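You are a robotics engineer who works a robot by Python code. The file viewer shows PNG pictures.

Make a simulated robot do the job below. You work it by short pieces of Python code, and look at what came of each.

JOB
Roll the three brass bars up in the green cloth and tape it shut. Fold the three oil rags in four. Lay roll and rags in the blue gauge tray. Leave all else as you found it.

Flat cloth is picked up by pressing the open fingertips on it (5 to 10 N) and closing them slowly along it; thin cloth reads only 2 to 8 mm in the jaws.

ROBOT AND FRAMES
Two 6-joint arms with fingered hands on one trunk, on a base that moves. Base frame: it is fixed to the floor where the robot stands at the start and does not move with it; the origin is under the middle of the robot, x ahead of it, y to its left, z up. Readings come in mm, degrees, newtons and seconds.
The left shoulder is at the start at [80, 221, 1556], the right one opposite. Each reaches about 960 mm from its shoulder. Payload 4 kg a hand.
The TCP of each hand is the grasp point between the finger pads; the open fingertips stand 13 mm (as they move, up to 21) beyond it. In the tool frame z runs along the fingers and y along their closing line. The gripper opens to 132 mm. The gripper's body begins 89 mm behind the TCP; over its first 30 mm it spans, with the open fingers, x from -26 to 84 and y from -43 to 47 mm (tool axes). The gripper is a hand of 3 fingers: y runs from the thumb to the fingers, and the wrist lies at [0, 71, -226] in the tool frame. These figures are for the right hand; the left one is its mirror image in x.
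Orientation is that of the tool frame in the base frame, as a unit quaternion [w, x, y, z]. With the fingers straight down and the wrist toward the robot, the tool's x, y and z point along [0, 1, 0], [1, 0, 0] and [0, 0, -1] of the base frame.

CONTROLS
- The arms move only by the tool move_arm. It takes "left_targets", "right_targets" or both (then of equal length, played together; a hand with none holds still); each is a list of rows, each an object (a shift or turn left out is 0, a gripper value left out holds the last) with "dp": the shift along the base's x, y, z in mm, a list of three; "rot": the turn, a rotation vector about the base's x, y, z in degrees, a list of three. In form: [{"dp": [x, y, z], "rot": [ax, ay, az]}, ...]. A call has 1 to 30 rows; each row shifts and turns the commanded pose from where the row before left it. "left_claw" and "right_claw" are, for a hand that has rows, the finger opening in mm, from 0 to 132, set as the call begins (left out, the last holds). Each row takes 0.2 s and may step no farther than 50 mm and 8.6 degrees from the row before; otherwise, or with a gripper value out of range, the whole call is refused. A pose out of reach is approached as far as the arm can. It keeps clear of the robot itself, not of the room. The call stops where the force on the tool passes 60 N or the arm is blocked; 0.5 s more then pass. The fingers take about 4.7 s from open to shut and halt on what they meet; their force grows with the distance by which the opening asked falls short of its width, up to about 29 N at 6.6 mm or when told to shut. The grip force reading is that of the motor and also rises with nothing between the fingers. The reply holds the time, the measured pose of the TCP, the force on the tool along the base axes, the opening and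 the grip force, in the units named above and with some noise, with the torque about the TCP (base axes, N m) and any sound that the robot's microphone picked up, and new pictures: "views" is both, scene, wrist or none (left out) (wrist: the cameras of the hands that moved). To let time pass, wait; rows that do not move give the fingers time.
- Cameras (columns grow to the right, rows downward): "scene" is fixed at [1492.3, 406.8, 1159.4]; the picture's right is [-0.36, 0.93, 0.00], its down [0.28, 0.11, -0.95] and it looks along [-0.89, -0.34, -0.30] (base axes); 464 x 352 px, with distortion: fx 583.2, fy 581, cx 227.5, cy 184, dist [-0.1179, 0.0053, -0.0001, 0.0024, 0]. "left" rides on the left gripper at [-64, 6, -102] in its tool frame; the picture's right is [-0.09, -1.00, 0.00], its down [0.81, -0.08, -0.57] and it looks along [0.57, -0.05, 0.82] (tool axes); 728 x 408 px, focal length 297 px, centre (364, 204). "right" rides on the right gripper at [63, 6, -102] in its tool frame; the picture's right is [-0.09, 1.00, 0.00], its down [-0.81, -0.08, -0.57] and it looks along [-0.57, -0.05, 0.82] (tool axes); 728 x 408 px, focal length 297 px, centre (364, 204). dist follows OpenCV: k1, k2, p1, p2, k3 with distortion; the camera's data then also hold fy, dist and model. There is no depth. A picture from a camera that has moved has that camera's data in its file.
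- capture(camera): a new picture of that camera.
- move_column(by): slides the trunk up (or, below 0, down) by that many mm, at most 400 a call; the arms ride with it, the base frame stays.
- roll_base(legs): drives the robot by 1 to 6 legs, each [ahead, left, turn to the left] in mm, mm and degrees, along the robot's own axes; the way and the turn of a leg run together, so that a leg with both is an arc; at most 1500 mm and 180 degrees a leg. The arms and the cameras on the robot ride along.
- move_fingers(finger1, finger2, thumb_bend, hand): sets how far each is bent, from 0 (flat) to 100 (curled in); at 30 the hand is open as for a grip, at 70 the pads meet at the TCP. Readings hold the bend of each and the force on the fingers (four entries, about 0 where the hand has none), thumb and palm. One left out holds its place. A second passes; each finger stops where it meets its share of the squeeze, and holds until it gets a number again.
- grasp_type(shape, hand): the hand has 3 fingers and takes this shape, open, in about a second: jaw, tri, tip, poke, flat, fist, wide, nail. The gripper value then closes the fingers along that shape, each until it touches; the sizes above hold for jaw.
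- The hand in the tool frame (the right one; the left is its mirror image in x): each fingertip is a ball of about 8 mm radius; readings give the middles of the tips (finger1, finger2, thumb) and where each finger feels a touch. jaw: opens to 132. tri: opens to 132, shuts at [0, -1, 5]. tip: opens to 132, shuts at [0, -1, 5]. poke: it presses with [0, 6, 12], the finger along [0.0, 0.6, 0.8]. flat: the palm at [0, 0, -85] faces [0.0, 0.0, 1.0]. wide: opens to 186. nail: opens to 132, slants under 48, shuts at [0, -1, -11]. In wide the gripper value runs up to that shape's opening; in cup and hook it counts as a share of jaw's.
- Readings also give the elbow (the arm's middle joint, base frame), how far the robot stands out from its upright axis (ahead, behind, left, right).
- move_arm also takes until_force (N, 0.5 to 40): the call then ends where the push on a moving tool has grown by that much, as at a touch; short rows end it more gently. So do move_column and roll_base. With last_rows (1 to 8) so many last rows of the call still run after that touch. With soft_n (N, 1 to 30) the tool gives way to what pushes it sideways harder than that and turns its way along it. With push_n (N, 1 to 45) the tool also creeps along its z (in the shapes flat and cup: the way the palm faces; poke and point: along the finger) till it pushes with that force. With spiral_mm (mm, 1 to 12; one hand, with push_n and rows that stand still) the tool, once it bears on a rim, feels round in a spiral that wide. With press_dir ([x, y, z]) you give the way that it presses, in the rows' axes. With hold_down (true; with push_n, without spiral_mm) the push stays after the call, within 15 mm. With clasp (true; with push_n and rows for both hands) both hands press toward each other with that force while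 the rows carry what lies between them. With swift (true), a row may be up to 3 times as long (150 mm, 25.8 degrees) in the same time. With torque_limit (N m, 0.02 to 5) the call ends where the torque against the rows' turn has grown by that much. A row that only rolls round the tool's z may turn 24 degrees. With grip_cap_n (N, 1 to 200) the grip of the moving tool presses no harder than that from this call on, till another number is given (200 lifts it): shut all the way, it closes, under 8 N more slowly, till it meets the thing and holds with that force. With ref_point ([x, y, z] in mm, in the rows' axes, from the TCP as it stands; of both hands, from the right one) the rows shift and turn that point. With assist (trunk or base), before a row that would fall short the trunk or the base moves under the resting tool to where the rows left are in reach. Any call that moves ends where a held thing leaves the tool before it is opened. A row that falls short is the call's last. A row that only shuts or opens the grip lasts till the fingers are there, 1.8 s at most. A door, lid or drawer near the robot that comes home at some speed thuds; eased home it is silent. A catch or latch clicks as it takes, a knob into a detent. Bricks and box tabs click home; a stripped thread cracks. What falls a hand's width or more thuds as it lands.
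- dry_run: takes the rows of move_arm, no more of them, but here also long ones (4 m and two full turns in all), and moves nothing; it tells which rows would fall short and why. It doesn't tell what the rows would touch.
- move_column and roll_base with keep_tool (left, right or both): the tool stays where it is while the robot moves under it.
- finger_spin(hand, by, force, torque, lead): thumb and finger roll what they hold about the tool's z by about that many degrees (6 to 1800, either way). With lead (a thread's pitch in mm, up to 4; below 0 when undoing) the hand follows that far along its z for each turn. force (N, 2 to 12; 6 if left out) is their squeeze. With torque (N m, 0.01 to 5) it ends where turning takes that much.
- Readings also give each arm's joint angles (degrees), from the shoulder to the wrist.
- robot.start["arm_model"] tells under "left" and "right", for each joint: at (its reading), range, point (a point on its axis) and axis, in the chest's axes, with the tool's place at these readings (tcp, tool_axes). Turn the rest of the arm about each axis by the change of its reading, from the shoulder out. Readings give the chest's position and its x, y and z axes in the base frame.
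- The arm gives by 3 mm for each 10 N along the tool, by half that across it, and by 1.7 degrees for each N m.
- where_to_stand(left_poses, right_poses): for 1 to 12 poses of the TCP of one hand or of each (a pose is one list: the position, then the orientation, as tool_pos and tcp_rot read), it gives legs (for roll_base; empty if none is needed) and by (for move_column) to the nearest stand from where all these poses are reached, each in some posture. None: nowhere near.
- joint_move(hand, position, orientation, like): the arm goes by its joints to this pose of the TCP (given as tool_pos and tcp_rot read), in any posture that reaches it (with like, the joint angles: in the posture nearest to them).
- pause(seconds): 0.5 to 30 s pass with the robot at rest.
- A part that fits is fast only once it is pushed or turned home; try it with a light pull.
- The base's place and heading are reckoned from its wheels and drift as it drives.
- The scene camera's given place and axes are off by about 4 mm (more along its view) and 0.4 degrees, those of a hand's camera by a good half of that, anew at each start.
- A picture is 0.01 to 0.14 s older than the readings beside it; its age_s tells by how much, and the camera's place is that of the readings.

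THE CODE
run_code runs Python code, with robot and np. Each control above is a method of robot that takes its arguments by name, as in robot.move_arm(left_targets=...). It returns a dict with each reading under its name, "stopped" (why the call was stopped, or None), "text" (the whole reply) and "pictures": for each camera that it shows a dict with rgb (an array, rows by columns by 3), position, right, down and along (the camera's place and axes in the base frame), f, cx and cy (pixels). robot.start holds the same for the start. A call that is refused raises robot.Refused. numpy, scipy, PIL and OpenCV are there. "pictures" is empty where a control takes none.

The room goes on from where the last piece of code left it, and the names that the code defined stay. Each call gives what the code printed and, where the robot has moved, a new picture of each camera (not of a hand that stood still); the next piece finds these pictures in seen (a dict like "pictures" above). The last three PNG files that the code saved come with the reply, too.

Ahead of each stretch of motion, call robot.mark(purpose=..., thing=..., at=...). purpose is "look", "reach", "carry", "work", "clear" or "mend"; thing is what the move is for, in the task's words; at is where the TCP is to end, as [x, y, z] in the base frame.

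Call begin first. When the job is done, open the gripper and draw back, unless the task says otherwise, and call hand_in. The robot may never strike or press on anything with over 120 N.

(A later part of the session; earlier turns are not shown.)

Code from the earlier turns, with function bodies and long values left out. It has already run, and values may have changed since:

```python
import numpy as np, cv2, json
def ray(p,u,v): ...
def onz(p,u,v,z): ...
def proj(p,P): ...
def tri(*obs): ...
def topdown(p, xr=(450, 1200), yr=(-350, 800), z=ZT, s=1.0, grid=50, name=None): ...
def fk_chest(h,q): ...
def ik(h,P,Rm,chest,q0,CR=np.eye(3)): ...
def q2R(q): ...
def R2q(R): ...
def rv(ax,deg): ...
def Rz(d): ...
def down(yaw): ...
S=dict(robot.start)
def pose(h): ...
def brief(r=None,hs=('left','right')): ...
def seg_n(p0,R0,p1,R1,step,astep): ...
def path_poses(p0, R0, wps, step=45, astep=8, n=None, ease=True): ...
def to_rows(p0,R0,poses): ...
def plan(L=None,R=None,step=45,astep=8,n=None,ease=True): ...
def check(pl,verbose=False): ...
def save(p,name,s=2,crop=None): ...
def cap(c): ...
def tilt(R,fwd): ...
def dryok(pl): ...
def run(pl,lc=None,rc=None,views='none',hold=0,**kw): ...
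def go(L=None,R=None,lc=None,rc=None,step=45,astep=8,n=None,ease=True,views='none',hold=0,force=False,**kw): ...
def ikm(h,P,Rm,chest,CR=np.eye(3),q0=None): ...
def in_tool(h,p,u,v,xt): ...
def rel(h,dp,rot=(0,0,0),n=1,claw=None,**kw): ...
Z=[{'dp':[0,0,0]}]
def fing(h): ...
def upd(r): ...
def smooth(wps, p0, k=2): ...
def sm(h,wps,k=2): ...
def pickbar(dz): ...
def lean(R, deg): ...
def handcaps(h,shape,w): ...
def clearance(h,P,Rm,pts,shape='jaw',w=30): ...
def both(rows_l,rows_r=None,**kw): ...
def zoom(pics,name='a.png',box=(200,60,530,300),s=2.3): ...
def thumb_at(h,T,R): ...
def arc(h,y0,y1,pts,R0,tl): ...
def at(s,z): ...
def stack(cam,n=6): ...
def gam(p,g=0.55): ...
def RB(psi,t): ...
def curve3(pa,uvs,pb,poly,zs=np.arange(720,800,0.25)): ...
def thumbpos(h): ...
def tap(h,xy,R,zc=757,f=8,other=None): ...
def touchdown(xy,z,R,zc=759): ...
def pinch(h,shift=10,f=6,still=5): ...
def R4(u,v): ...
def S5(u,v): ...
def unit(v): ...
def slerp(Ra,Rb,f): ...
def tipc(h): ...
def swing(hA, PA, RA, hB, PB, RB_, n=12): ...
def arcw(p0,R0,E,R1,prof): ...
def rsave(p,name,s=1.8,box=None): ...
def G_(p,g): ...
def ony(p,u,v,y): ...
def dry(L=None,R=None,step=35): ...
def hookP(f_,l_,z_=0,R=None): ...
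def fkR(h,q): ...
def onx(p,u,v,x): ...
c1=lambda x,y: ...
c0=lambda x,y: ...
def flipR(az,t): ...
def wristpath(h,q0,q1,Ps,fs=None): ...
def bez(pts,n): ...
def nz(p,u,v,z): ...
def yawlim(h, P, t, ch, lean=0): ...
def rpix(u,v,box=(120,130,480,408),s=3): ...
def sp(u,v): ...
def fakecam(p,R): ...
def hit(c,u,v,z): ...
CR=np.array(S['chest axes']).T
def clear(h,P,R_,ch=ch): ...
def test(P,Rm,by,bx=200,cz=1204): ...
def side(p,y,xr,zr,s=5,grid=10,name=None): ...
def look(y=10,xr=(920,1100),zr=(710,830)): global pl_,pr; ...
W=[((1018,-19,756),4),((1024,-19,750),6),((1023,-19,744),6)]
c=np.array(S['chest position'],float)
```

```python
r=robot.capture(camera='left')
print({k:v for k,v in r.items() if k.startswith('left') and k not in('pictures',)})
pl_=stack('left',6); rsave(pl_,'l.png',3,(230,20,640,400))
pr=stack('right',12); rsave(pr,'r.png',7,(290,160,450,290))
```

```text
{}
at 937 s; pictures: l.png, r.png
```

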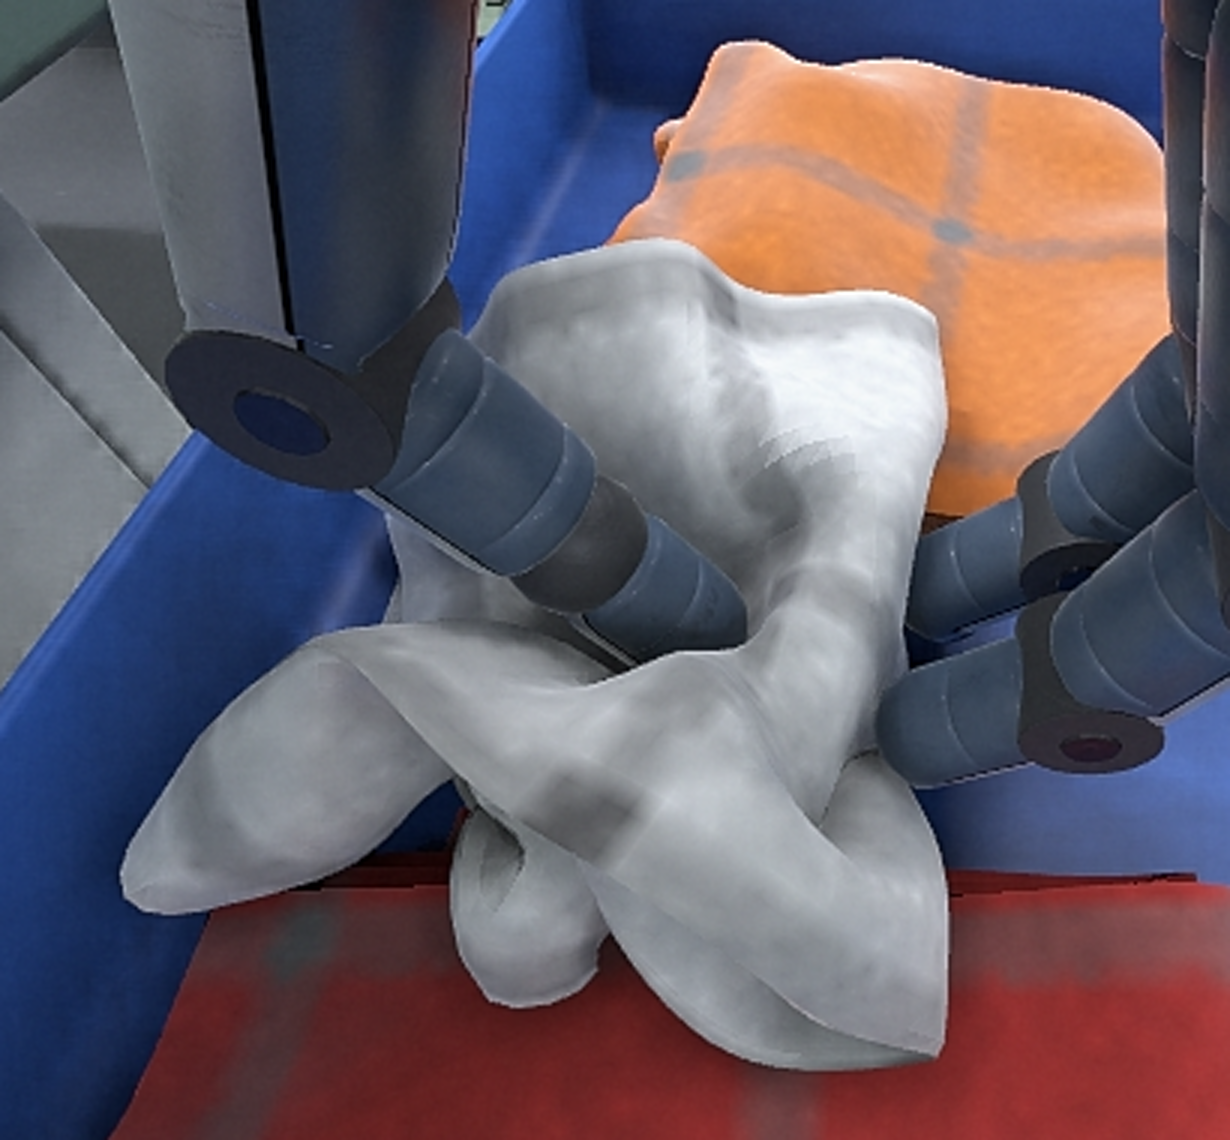

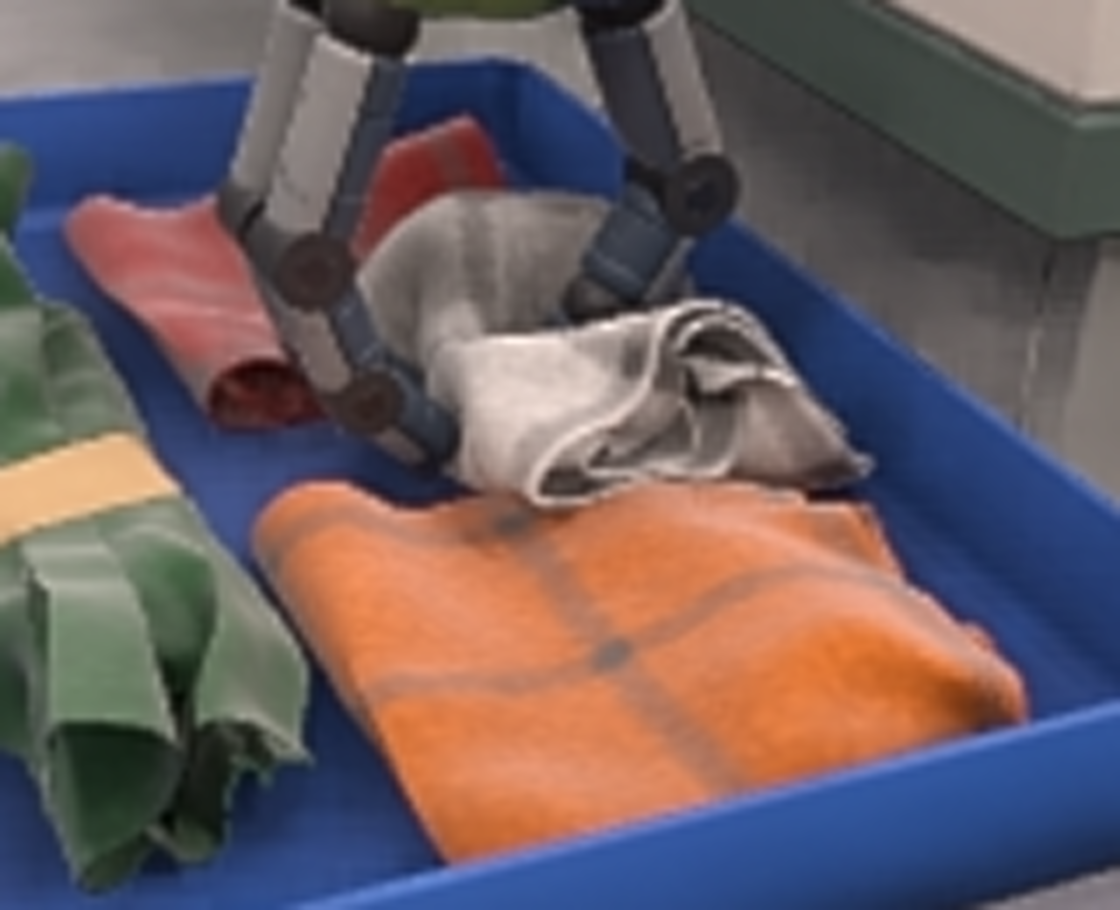

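```python
robot.mark(purpose='mend',thing='white oil rag',at=[1000,-19,800])
r=upd(robot.move_arm(left_targets=Z*6,left_claw=0,push_n=5,press_dir=[0,0,-1])); brief(r,['left']); fing('left')
look(y=-85)
```

```text
t 939.5 stopped: None base [190.5, -80.6, -1.0] chest [194.6, -80.8, 1204.2]
  left [1002.4  -19.4  740.7] z [0.0, -0.01, -1.0] y [-1.0, -0.07, -0.0] F [-0.4, 0.5, 5.0] w 15.5 g 29.2 q [-13, 58, 0, 28, -15, -47, -155]
   tips [[-11.9, 8.6, 2.8], [12.6, 7.5, 1.8], [-0.2, -9.7, 0.3]] ff [0.0, 0.0, 0.1, 0.0, 0.0, 0.0] touch None T [-0.11, 0.06, -0.03]
at 940 s; pictures: scene, left, sd.png, l.png
```

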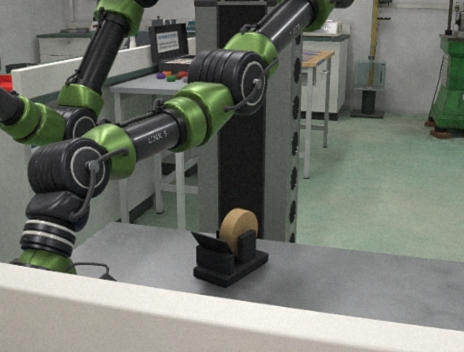

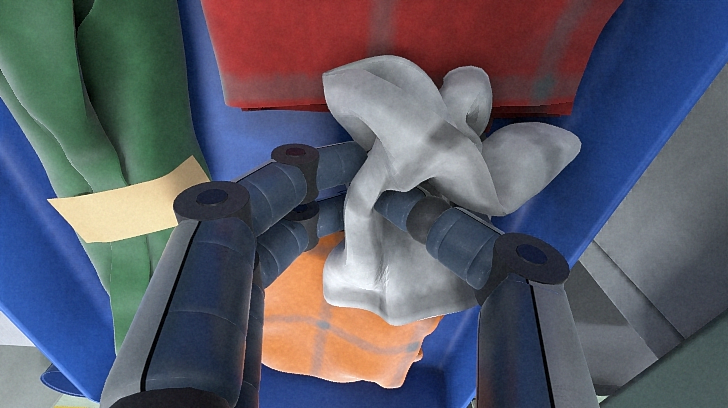

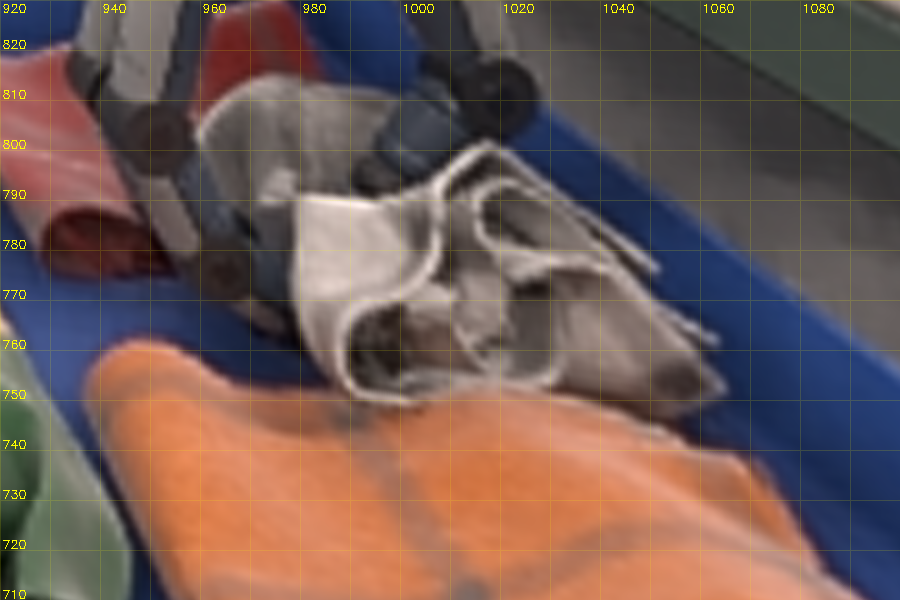

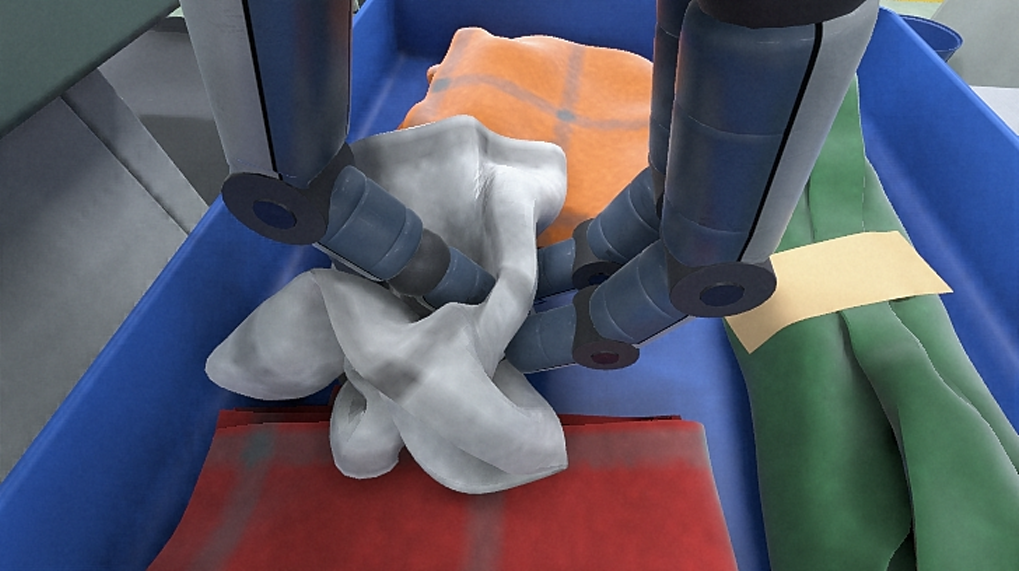

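```python
r=rel('left',[-5,0,62],n=7); brief(r,['left'])
look(y=-85,zr=(730,860))
```

```text
t 941.7 stopped: None base [190.5, -80.6, -1.0] chest [195.6, -80.7, 1204.2]
  left [996.3 -19.1 801. ] z [-0.0, -0.0, -1.0] y [-1.0, -0.07, 0.0] F [-0.3, 0.9, -0.5] w 14.9 g 28.8 q [-13, 54, 0, 46, -13, -61, -159]
at 942 s; pictures: scene, left, sd.png, l.png
```

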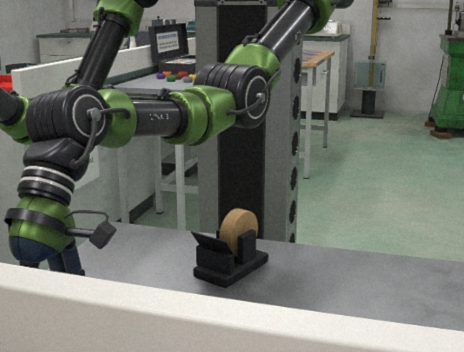

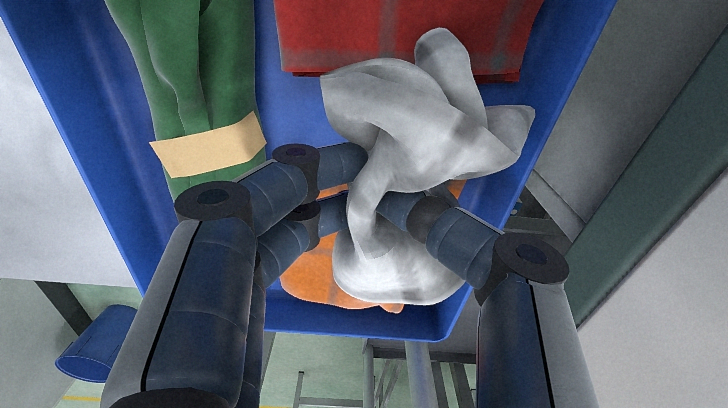

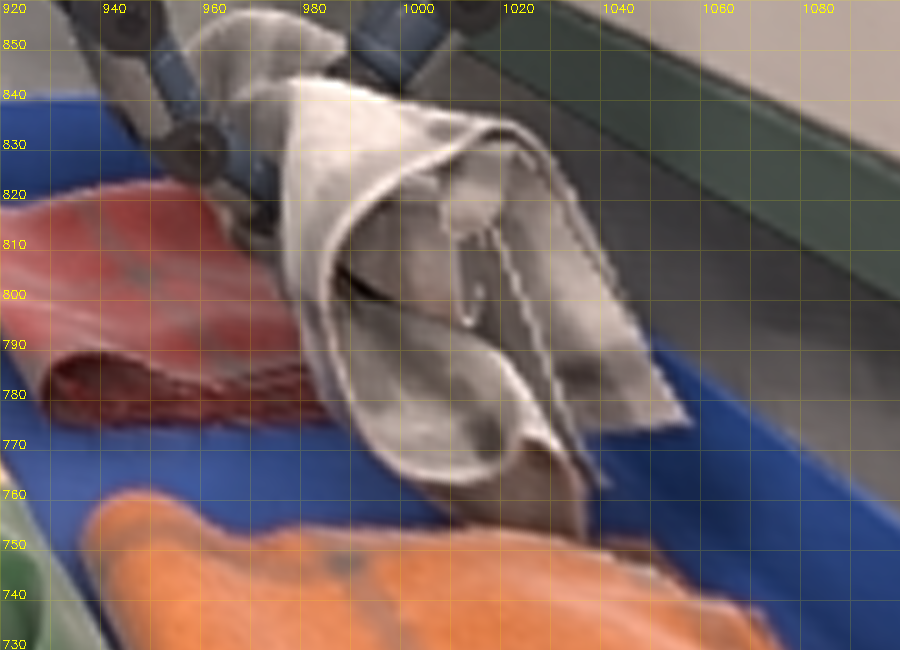

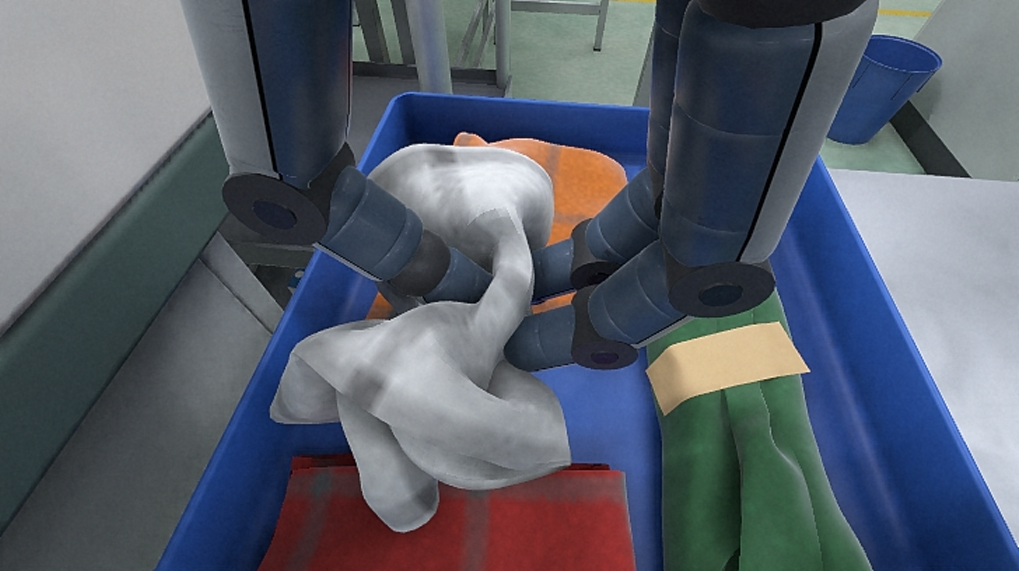

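```python
c=np.array(S['chest position'],float)
for p,t in (((985,-25,895),5),((800,-80,895),10),((640,-90,860),10),((640,-90,860),0),((680,-90,790),0),((735,-90,737),0),((700,-90,737),0),((700,-90,890),5)):
    print(p,t,clear('left',p,tilt(down(-176),t),c))
pR,RR=pose('right')
for dx in (-120,-170,-200):
    q,e=ik('right',pR+[dx,0,0],RR,c,S['right_joint angles'],CR); print(dx,round(e),q.round())
pr=cap('right'); print(pr['position'])
for dx in (0,-120,-170,-200):
    p2=dict(pr); p2['position']=np.array(pr['position'])+[dx,0,0]
    print(dx,proj(p2,np.array([[580,-155,722],[700,-155,722],[835,-155,722],[700,-90,850.]])).round().tolist())
```

```text
(985, -25, 895) 5 (0, [-15, 52, 0, 63, -14, -72, -162], array([ 580.,   56., 1004.]), array([ 895.,  -30., 1114.]), 183)
(800, -80, 895) 10 (0, [-28, 28, 0, 108, -24, -90, -157], array([455.,  42., 889.]), array([ 691.,  -85., 1105.]), 171)
(640, -90, 860) 10 (0, [-42, 9, 0, 130, -33, -97, -151], array([342.,  77., 839.]), array([ 531.,  -95., 1070.]), 238)
(640, -90, 860) 0 (0, [-38, 14, 0, 126, -27, -106, -153], array([373.,  60., 850.]), array([ 569.,  -95., 1086.]), 220)
(680, -90, 790) 0 (0, [-34, 12, 0, 115, -24, -93, -150], array([364.,  76., 845.]), array([ 609.,  -95., 1016.]), 190)
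(735, -90, 737) 0 (0, [-30, 15, 0, 101, -22, -81, -148], array([385.,  72., 851.]), array([664., -95., 963.]), 151)
(700, -90, 737) 0 (0, [-33, 10, 0, 106, -23, -84, -147], array([360.,  82., 842.]), array([629., -95., 963.]), 165)
(700, -90, 890) 5 (0, [-34, 20, 0, 121, -27, -102, -156], array([409.,  44., 866.]), array([ 610.,  -95., 1109.]), 201)
-120 0 [  11.   17.    0.  121.   13.  -89. -162.]
-170 0 [  13.   11.    0.  130.   14.  -92. -162.]
-200 0 [  14.    7.    0.  135.   15.  -93. -162.]
[ 853.3 -418.4  955.3]
0 [[844.0, 71.0], [647.0, 112.0], [488.0, 144.0], [685.0, 271.0]]
-120 [[647.0, 112.0], [504.0, 141.0], [383.0, 166.0], [528.0, 279.0]]
-170 [[582.0, 125.0], [455.0, 151.0], [346.0, 173.0], [475.0, 282.0]]
-200 [[547.0, 132.0], [428.0, 157.0], [326.0, 178.0], [446.0, 283.0]]
at 942 s; pictures: none, as the robot has not moved
```

```python
robot.mark(purpose='mend',thing='white oil rag',at=[650,-90,880])
pR,RR=pose('right'); PR0=pR.copy(); RR0=RR.copy()
go(L=[(np.array([990,-22,875.]),tilt(down(-176),4)),(np.array([930,-45,900.]),tilt(down(-176),8)),(np.array([780,-85,895.]),tilt(down(-176),8)),(np.array([665,-90,870.]),tilt(down(-176),3))],R=[(pR+[-205,0,0],RR)],step=28)
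brief()
look(y=-150,xr=(590,770),zr=(720,910))
rsave(pr,'r.png',3.5,(250,100,520,340))
```

```text
t 946.2 stopped: None base [190.5, -80.6, -1.0] chest [193.4, -80.8, 1204.2]
  left [665.3 -90.  869.6] z [0.05, -0.0, -1.0] y [-1.0, -0.07, -0.05] F [0.1, 0.9, -0.3] w 11.5 g 28.8 q [-36, 16, 0, 125, -27, -104, -154]
  right [ 689.8 -329.5  885.1] z [0.21, 0.33, -0.92] y [-0.95, 0.3, -0.11] F [-0.9, -0.1, -0.3] w 90.2 g 0.1 q [14, 6, 0, 136, 15, -94, -162]
at 946 s; pictures: scene, right, left, sd.png, l.png, r.png
```

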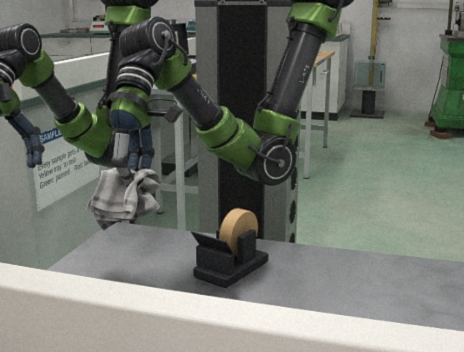

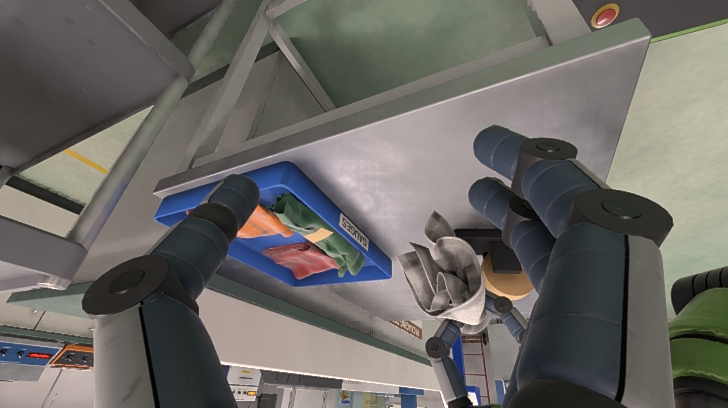

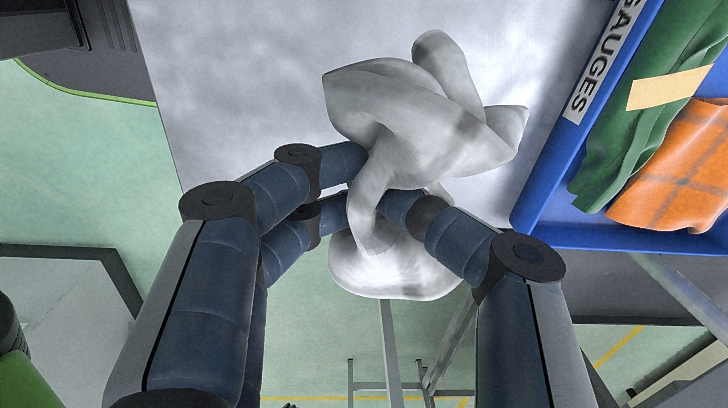

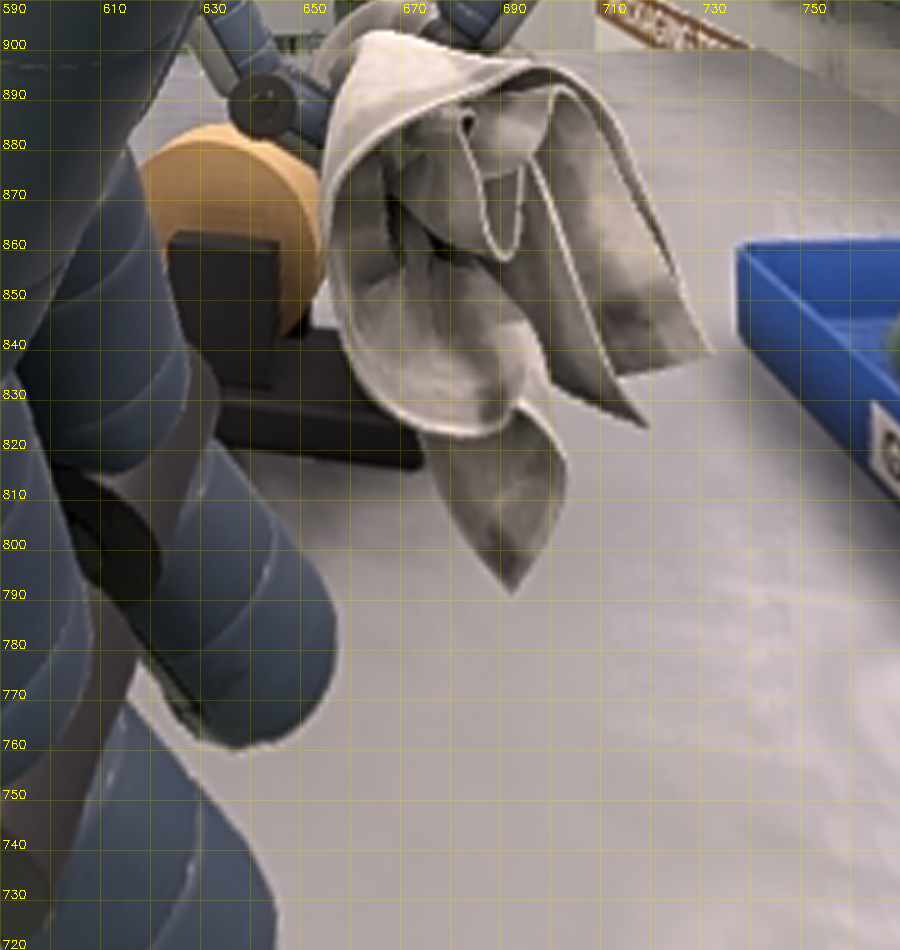

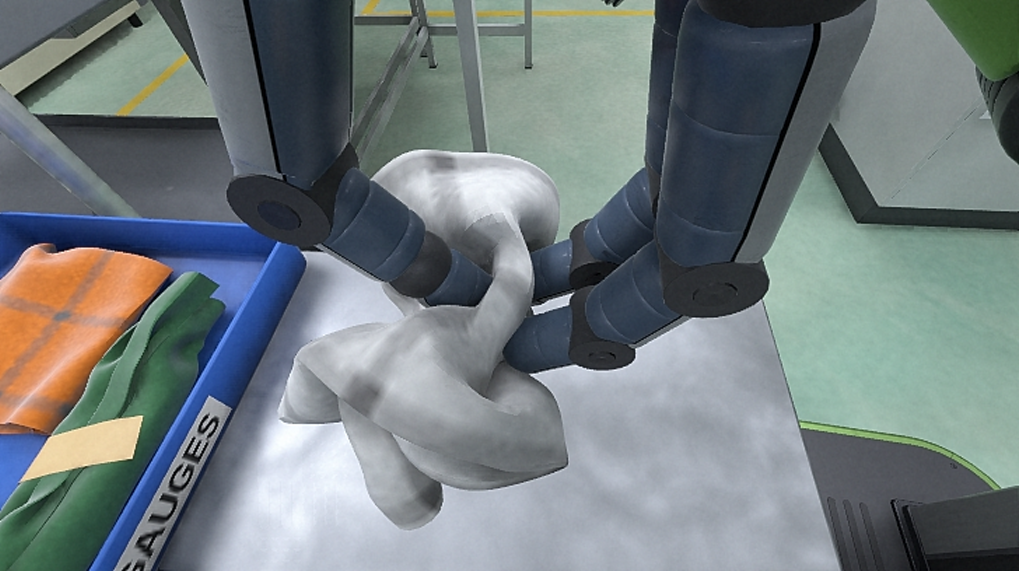

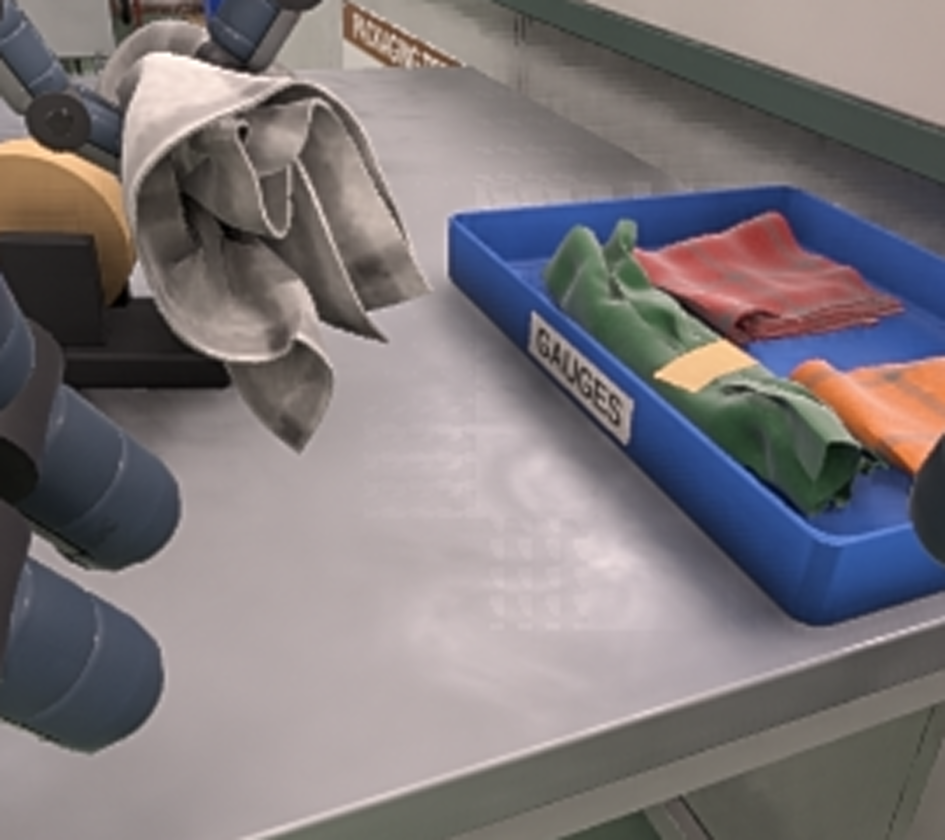

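```python
robot.mark(purpose='mend',thing='white oil rag',at=[685,-90,741])
W=[((740,-90,835),3),((765,-90,806),5),((748,-90,785),5),((718,-90,762),3),((685,-90,744),0)]
go(L=[(np.array(p,float),tilt(down(-176),t)) for p,t in W],step=14,astep=4)
look(y=-150,xr=(630,810),zr=(700,820)); brief(None,['left'])
```

```text
t 950.0 stopped: None base [190.5, -80.6, -1.0] chest [193.3, -80.7, 1204.2]
  left [684.7 -89.4 744.2] z [0.0, 0.0, -1.0] y [-1.0, -0.07, -0.0] F [0.3, 0.9, 0.1] w 11.5 g 29.6 q [-34, 9, 0, 110, -24, -86, -147]
at 950 s; pictures: scene, left, sd.png, l.png
```

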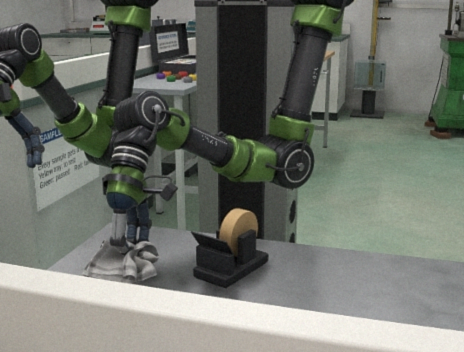

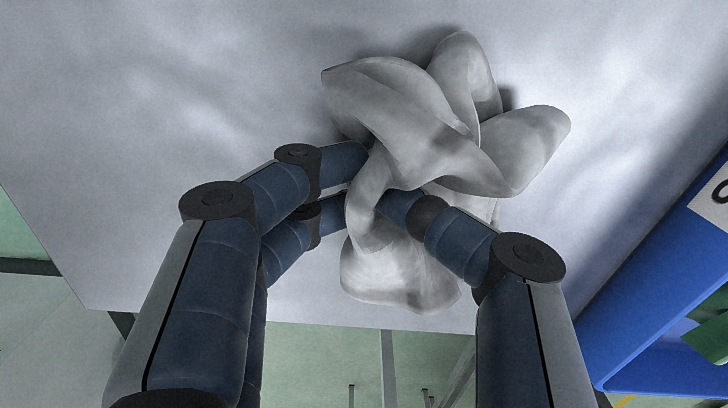

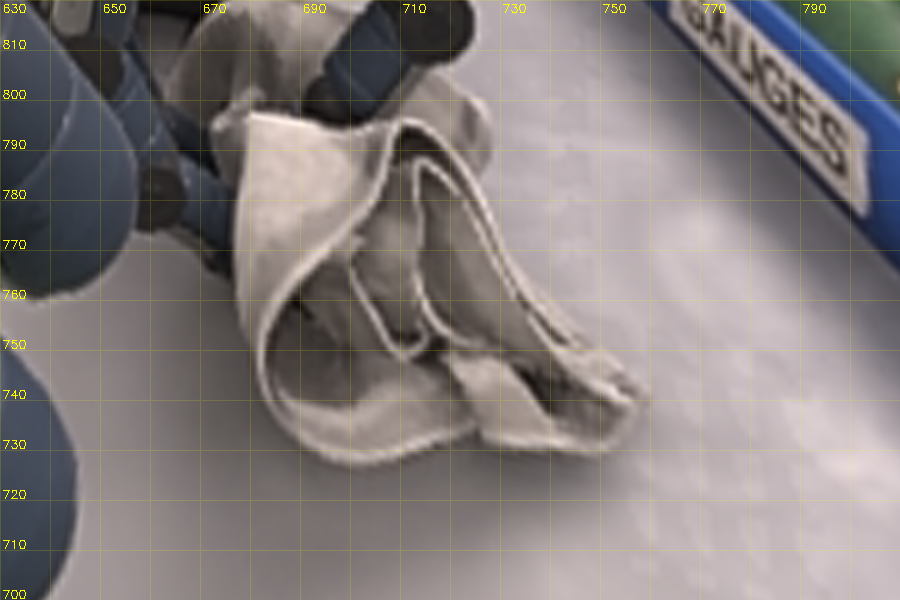

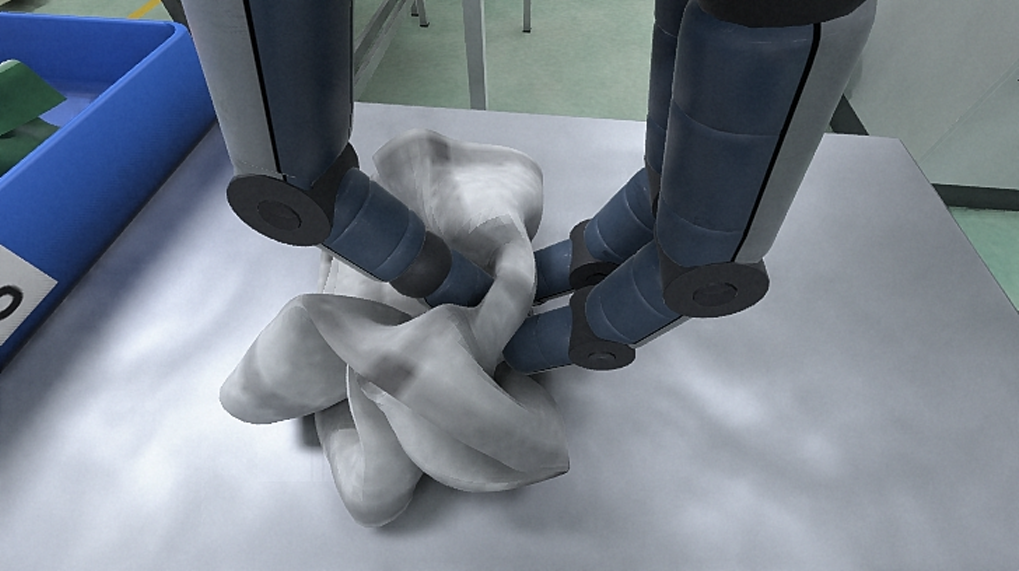

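```python
r=rel('left',[0,0,0],n=13,claw=70); brief(r,['left'])
look(y=-150,xr=(630,810),zr=(700,820))
```

```text
>> ['left_mean force: [0.13, 0.93, 0.02]', 'right_mean force: [-0.96, -0.05, -0.35]']
t 953.4 stopped: None base [190.5, -80.6, -1.0] chest [193.3, -80.7, 1204.2]
  left [684.8 -89.5 744.4] z [0.0, 0.0, -1.0] y [-1.0, -0.07, -0.0] F [0.1, 1.0, 0.1] w 70.4 g 0.0 q [-34, 9, 0, 110, -24, -86, -147]
at 953 s; pictures: scene, left, sd.png, l.png
```

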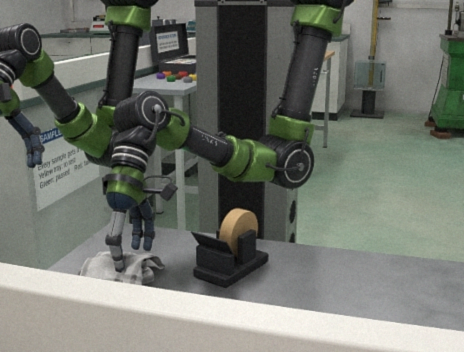

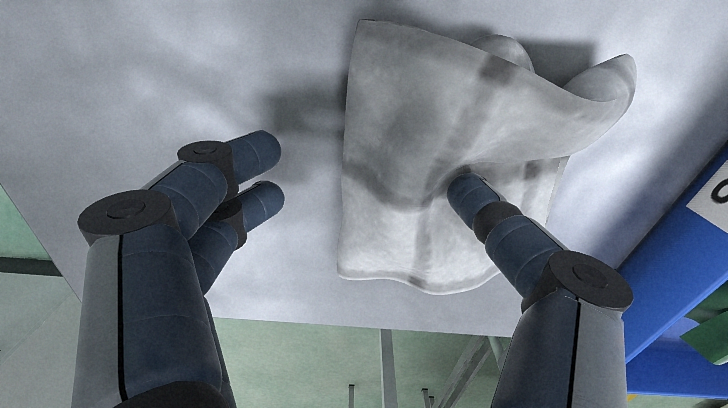

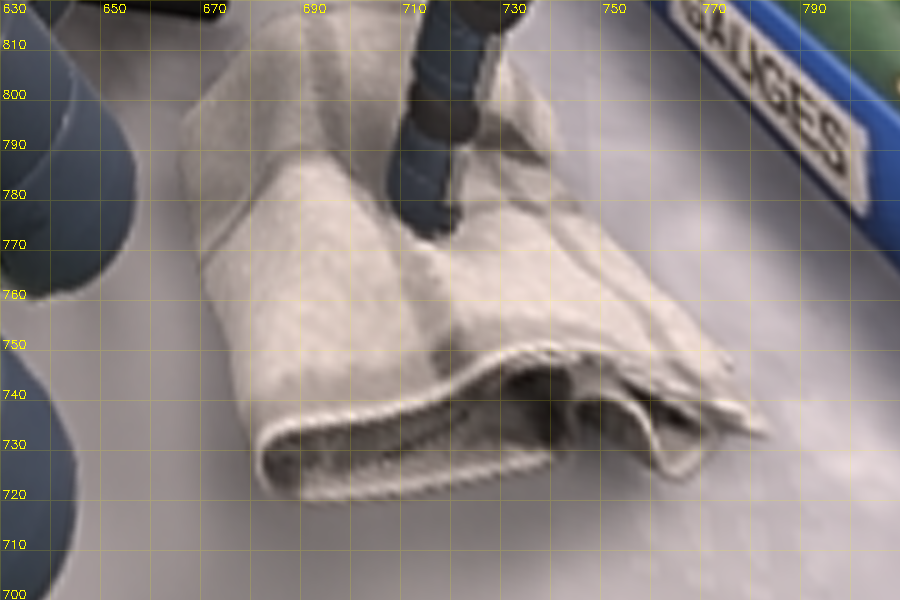

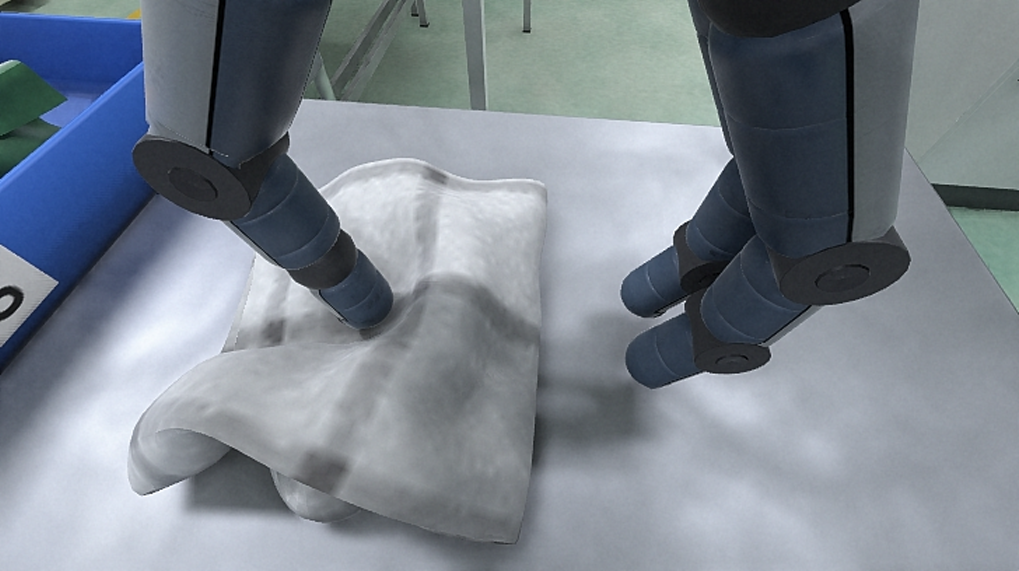

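```python
robot.mark(purpose='mend',thing='white oil rag',at=[725,-90,810])
go(L=[(np.array([690,-90,785.]),down(-176)),(np.array([728,-88,815.]),down(-176))],step=20)
pr=stack('right',10); pl_=stack('left',4); ps=stack('scene',10)
rsave(pr,'r.png',7,(340,120,500,240)); 
topdown(pl_,(640,840),(-200,20),z=735,s=4,grid=20,name='t.png'); save(ps,'s.png',8,(60,220,190,300))
```

```text
at 955 s; pictures: scene, left, r.png, t.png, s.png
```

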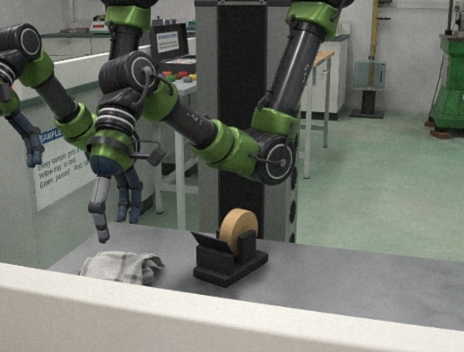

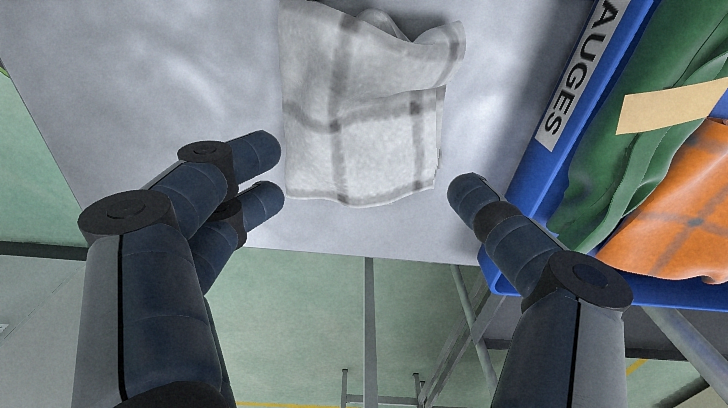

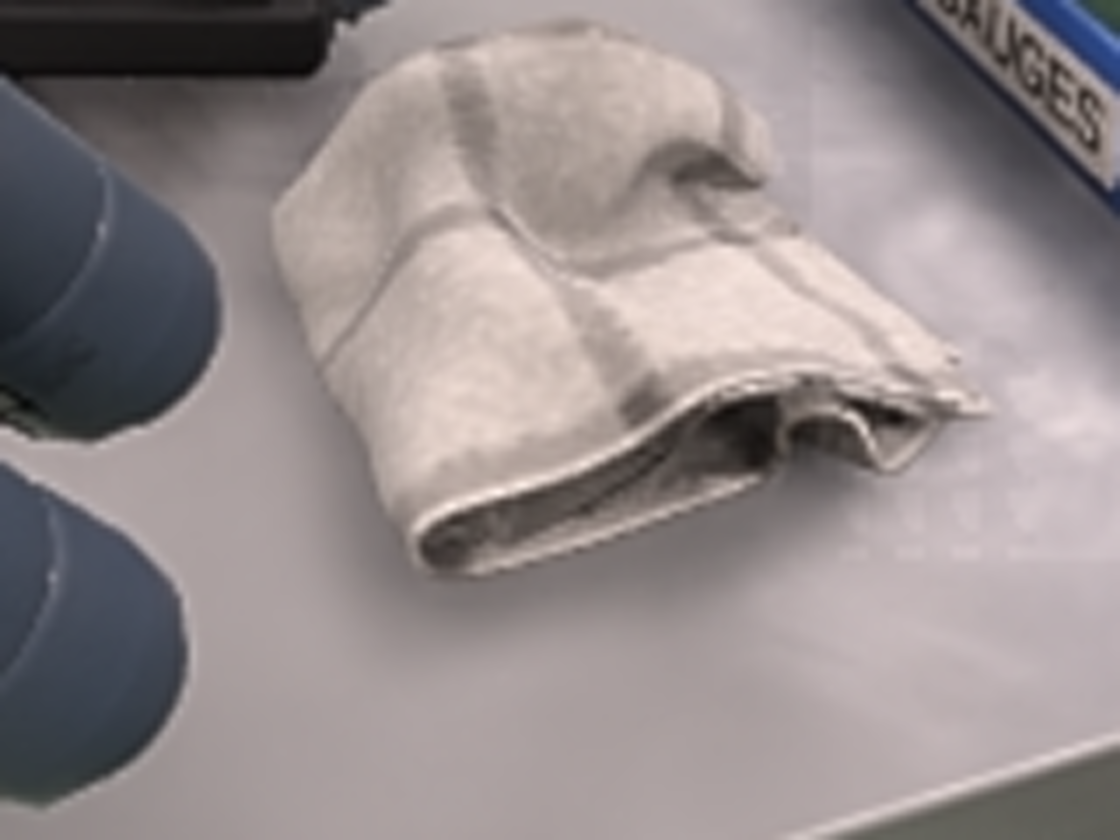

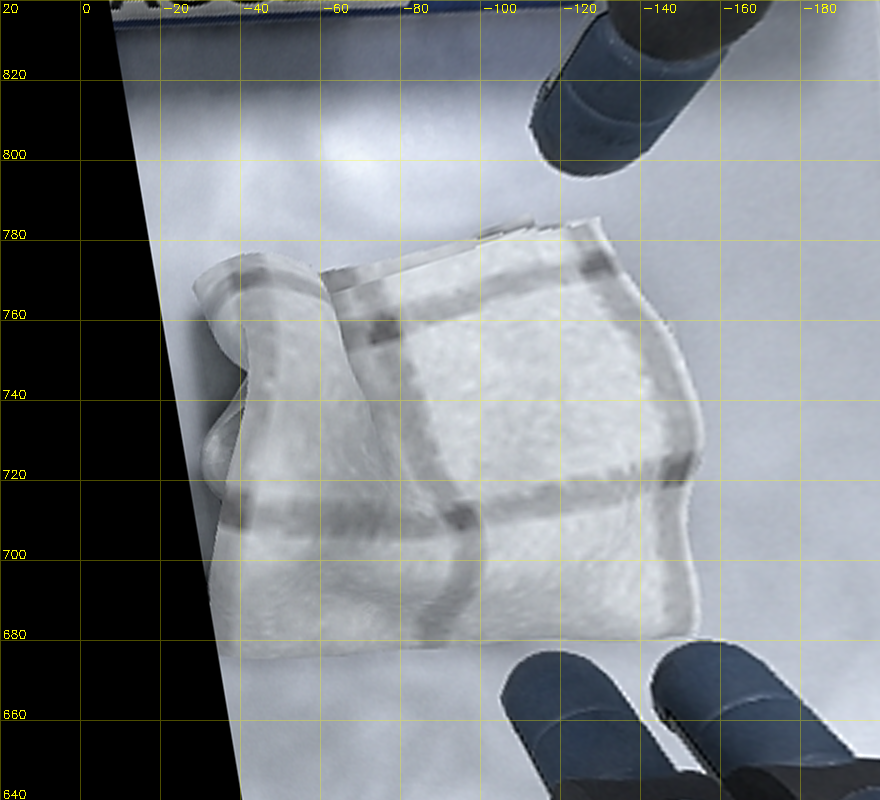

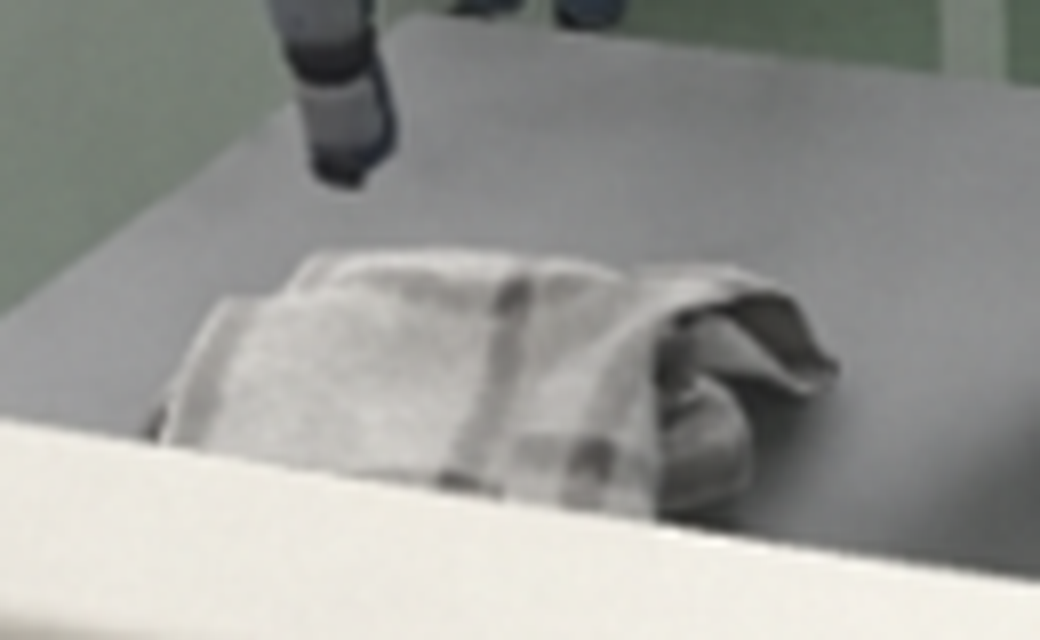

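```python
import linecache,re
ks=sorted([k for k in linecache.cache if re.match(r'code\d+$',k)],key=lambda k:int(k[4:]))
print(len(ks),ks[0],ks[-1])
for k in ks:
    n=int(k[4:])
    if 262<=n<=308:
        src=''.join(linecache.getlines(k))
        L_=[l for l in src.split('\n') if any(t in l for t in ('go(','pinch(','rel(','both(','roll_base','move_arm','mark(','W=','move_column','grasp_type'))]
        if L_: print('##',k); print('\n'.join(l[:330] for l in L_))
```

```text
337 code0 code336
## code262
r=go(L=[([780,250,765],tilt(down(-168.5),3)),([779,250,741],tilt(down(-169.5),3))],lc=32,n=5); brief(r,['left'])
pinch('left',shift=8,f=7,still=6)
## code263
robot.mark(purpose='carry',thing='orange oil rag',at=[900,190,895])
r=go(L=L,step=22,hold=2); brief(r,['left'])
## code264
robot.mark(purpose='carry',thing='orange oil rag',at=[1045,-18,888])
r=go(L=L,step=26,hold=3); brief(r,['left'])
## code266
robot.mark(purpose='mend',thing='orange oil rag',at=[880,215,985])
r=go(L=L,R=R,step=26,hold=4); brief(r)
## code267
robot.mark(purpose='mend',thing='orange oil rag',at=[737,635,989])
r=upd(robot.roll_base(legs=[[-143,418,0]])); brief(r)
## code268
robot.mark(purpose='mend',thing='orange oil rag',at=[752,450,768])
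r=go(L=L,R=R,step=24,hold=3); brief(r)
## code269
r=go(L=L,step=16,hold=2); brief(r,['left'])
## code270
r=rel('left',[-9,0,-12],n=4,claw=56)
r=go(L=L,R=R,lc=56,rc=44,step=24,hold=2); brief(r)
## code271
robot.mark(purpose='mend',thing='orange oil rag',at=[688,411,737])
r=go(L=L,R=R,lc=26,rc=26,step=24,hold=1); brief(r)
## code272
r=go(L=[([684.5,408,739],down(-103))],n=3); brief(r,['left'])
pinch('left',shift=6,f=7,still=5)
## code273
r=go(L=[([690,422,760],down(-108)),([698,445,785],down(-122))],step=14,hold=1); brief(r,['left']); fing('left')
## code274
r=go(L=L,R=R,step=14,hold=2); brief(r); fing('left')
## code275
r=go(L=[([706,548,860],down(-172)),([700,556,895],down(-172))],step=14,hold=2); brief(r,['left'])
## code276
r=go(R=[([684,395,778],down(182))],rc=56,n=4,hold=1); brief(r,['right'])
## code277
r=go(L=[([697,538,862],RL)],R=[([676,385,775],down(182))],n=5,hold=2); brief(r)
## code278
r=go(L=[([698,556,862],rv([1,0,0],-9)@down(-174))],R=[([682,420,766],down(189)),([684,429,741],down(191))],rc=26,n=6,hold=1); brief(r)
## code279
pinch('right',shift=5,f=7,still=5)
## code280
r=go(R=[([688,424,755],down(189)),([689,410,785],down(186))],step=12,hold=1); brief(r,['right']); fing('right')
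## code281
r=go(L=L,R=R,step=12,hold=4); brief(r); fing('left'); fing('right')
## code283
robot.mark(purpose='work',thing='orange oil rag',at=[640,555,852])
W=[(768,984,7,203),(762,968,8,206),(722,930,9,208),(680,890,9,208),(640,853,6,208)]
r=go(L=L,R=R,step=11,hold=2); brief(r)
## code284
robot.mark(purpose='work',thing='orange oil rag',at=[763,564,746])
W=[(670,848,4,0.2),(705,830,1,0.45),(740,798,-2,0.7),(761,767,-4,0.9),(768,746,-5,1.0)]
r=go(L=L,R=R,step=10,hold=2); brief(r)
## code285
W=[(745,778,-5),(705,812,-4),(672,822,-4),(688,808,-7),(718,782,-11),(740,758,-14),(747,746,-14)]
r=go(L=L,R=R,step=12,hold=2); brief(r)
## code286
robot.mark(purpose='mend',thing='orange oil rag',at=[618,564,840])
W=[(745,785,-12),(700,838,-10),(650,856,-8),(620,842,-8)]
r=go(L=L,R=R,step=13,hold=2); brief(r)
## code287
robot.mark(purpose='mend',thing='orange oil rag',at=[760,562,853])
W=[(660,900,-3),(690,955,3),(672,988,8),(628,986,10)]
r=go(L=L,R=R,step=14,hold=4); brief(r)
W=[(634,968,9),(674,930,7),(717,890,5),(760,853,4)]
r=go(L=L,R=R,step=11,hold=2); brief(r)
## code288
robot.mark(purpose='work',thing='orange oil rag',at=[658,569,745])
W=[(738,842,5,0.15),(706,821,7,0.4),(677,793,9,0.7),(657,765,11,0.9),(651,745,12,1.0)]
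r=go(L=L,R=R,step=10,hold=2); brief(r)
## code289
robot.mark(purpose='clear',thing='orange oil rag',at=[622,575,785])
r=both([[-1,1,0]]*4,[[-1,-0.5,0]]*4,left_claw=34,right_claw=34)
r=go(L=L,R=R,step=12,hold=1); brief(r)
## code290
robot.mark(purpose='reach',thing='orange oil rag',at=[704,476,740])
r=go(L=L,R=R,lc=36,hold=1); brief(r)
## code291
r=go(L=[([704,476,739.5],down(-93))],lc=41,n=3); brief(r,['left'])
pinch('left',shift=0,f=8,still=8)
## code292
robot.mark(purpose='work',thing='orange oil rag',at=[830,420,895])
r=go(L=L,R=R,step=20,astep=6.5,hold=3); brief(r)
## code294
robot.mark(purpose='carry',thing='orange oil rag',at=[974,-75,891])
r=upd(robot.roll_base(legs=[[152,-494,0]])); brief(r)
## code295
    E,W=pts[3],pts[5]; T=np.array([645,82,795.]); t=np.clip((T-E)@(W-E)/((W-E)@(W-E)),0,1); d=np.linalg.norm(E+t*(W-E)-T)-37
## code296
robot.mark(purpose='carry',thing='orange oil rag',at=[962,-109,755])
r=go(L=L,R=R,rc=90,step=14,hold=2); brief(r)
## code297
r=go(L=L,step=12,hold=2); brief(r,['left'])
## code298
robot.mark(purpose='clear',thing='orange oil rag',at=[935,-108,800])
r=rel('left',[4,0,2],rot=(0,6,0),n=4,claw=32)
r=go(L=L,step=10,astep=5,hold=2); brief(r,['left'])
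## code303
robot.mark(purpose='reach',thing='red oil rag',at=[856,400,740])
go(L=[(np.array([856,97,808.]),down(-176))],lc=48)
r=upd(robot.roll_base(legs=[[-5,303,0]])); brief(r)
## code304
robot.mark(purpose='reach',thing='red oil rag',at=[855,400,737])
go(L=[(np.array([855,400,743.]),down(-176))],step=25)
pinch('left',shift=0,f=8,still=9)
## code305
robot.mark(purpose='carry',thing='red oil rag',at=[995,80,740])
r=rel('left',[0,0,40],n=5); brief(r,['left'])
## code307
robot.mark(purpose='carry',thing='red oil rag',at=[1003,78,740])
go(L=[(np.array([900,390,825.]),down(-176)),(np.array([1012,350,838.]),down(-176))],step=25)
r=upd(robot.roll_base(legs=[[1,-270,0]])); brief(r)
at 955 s; pictures: none, as the robot has not moved
```

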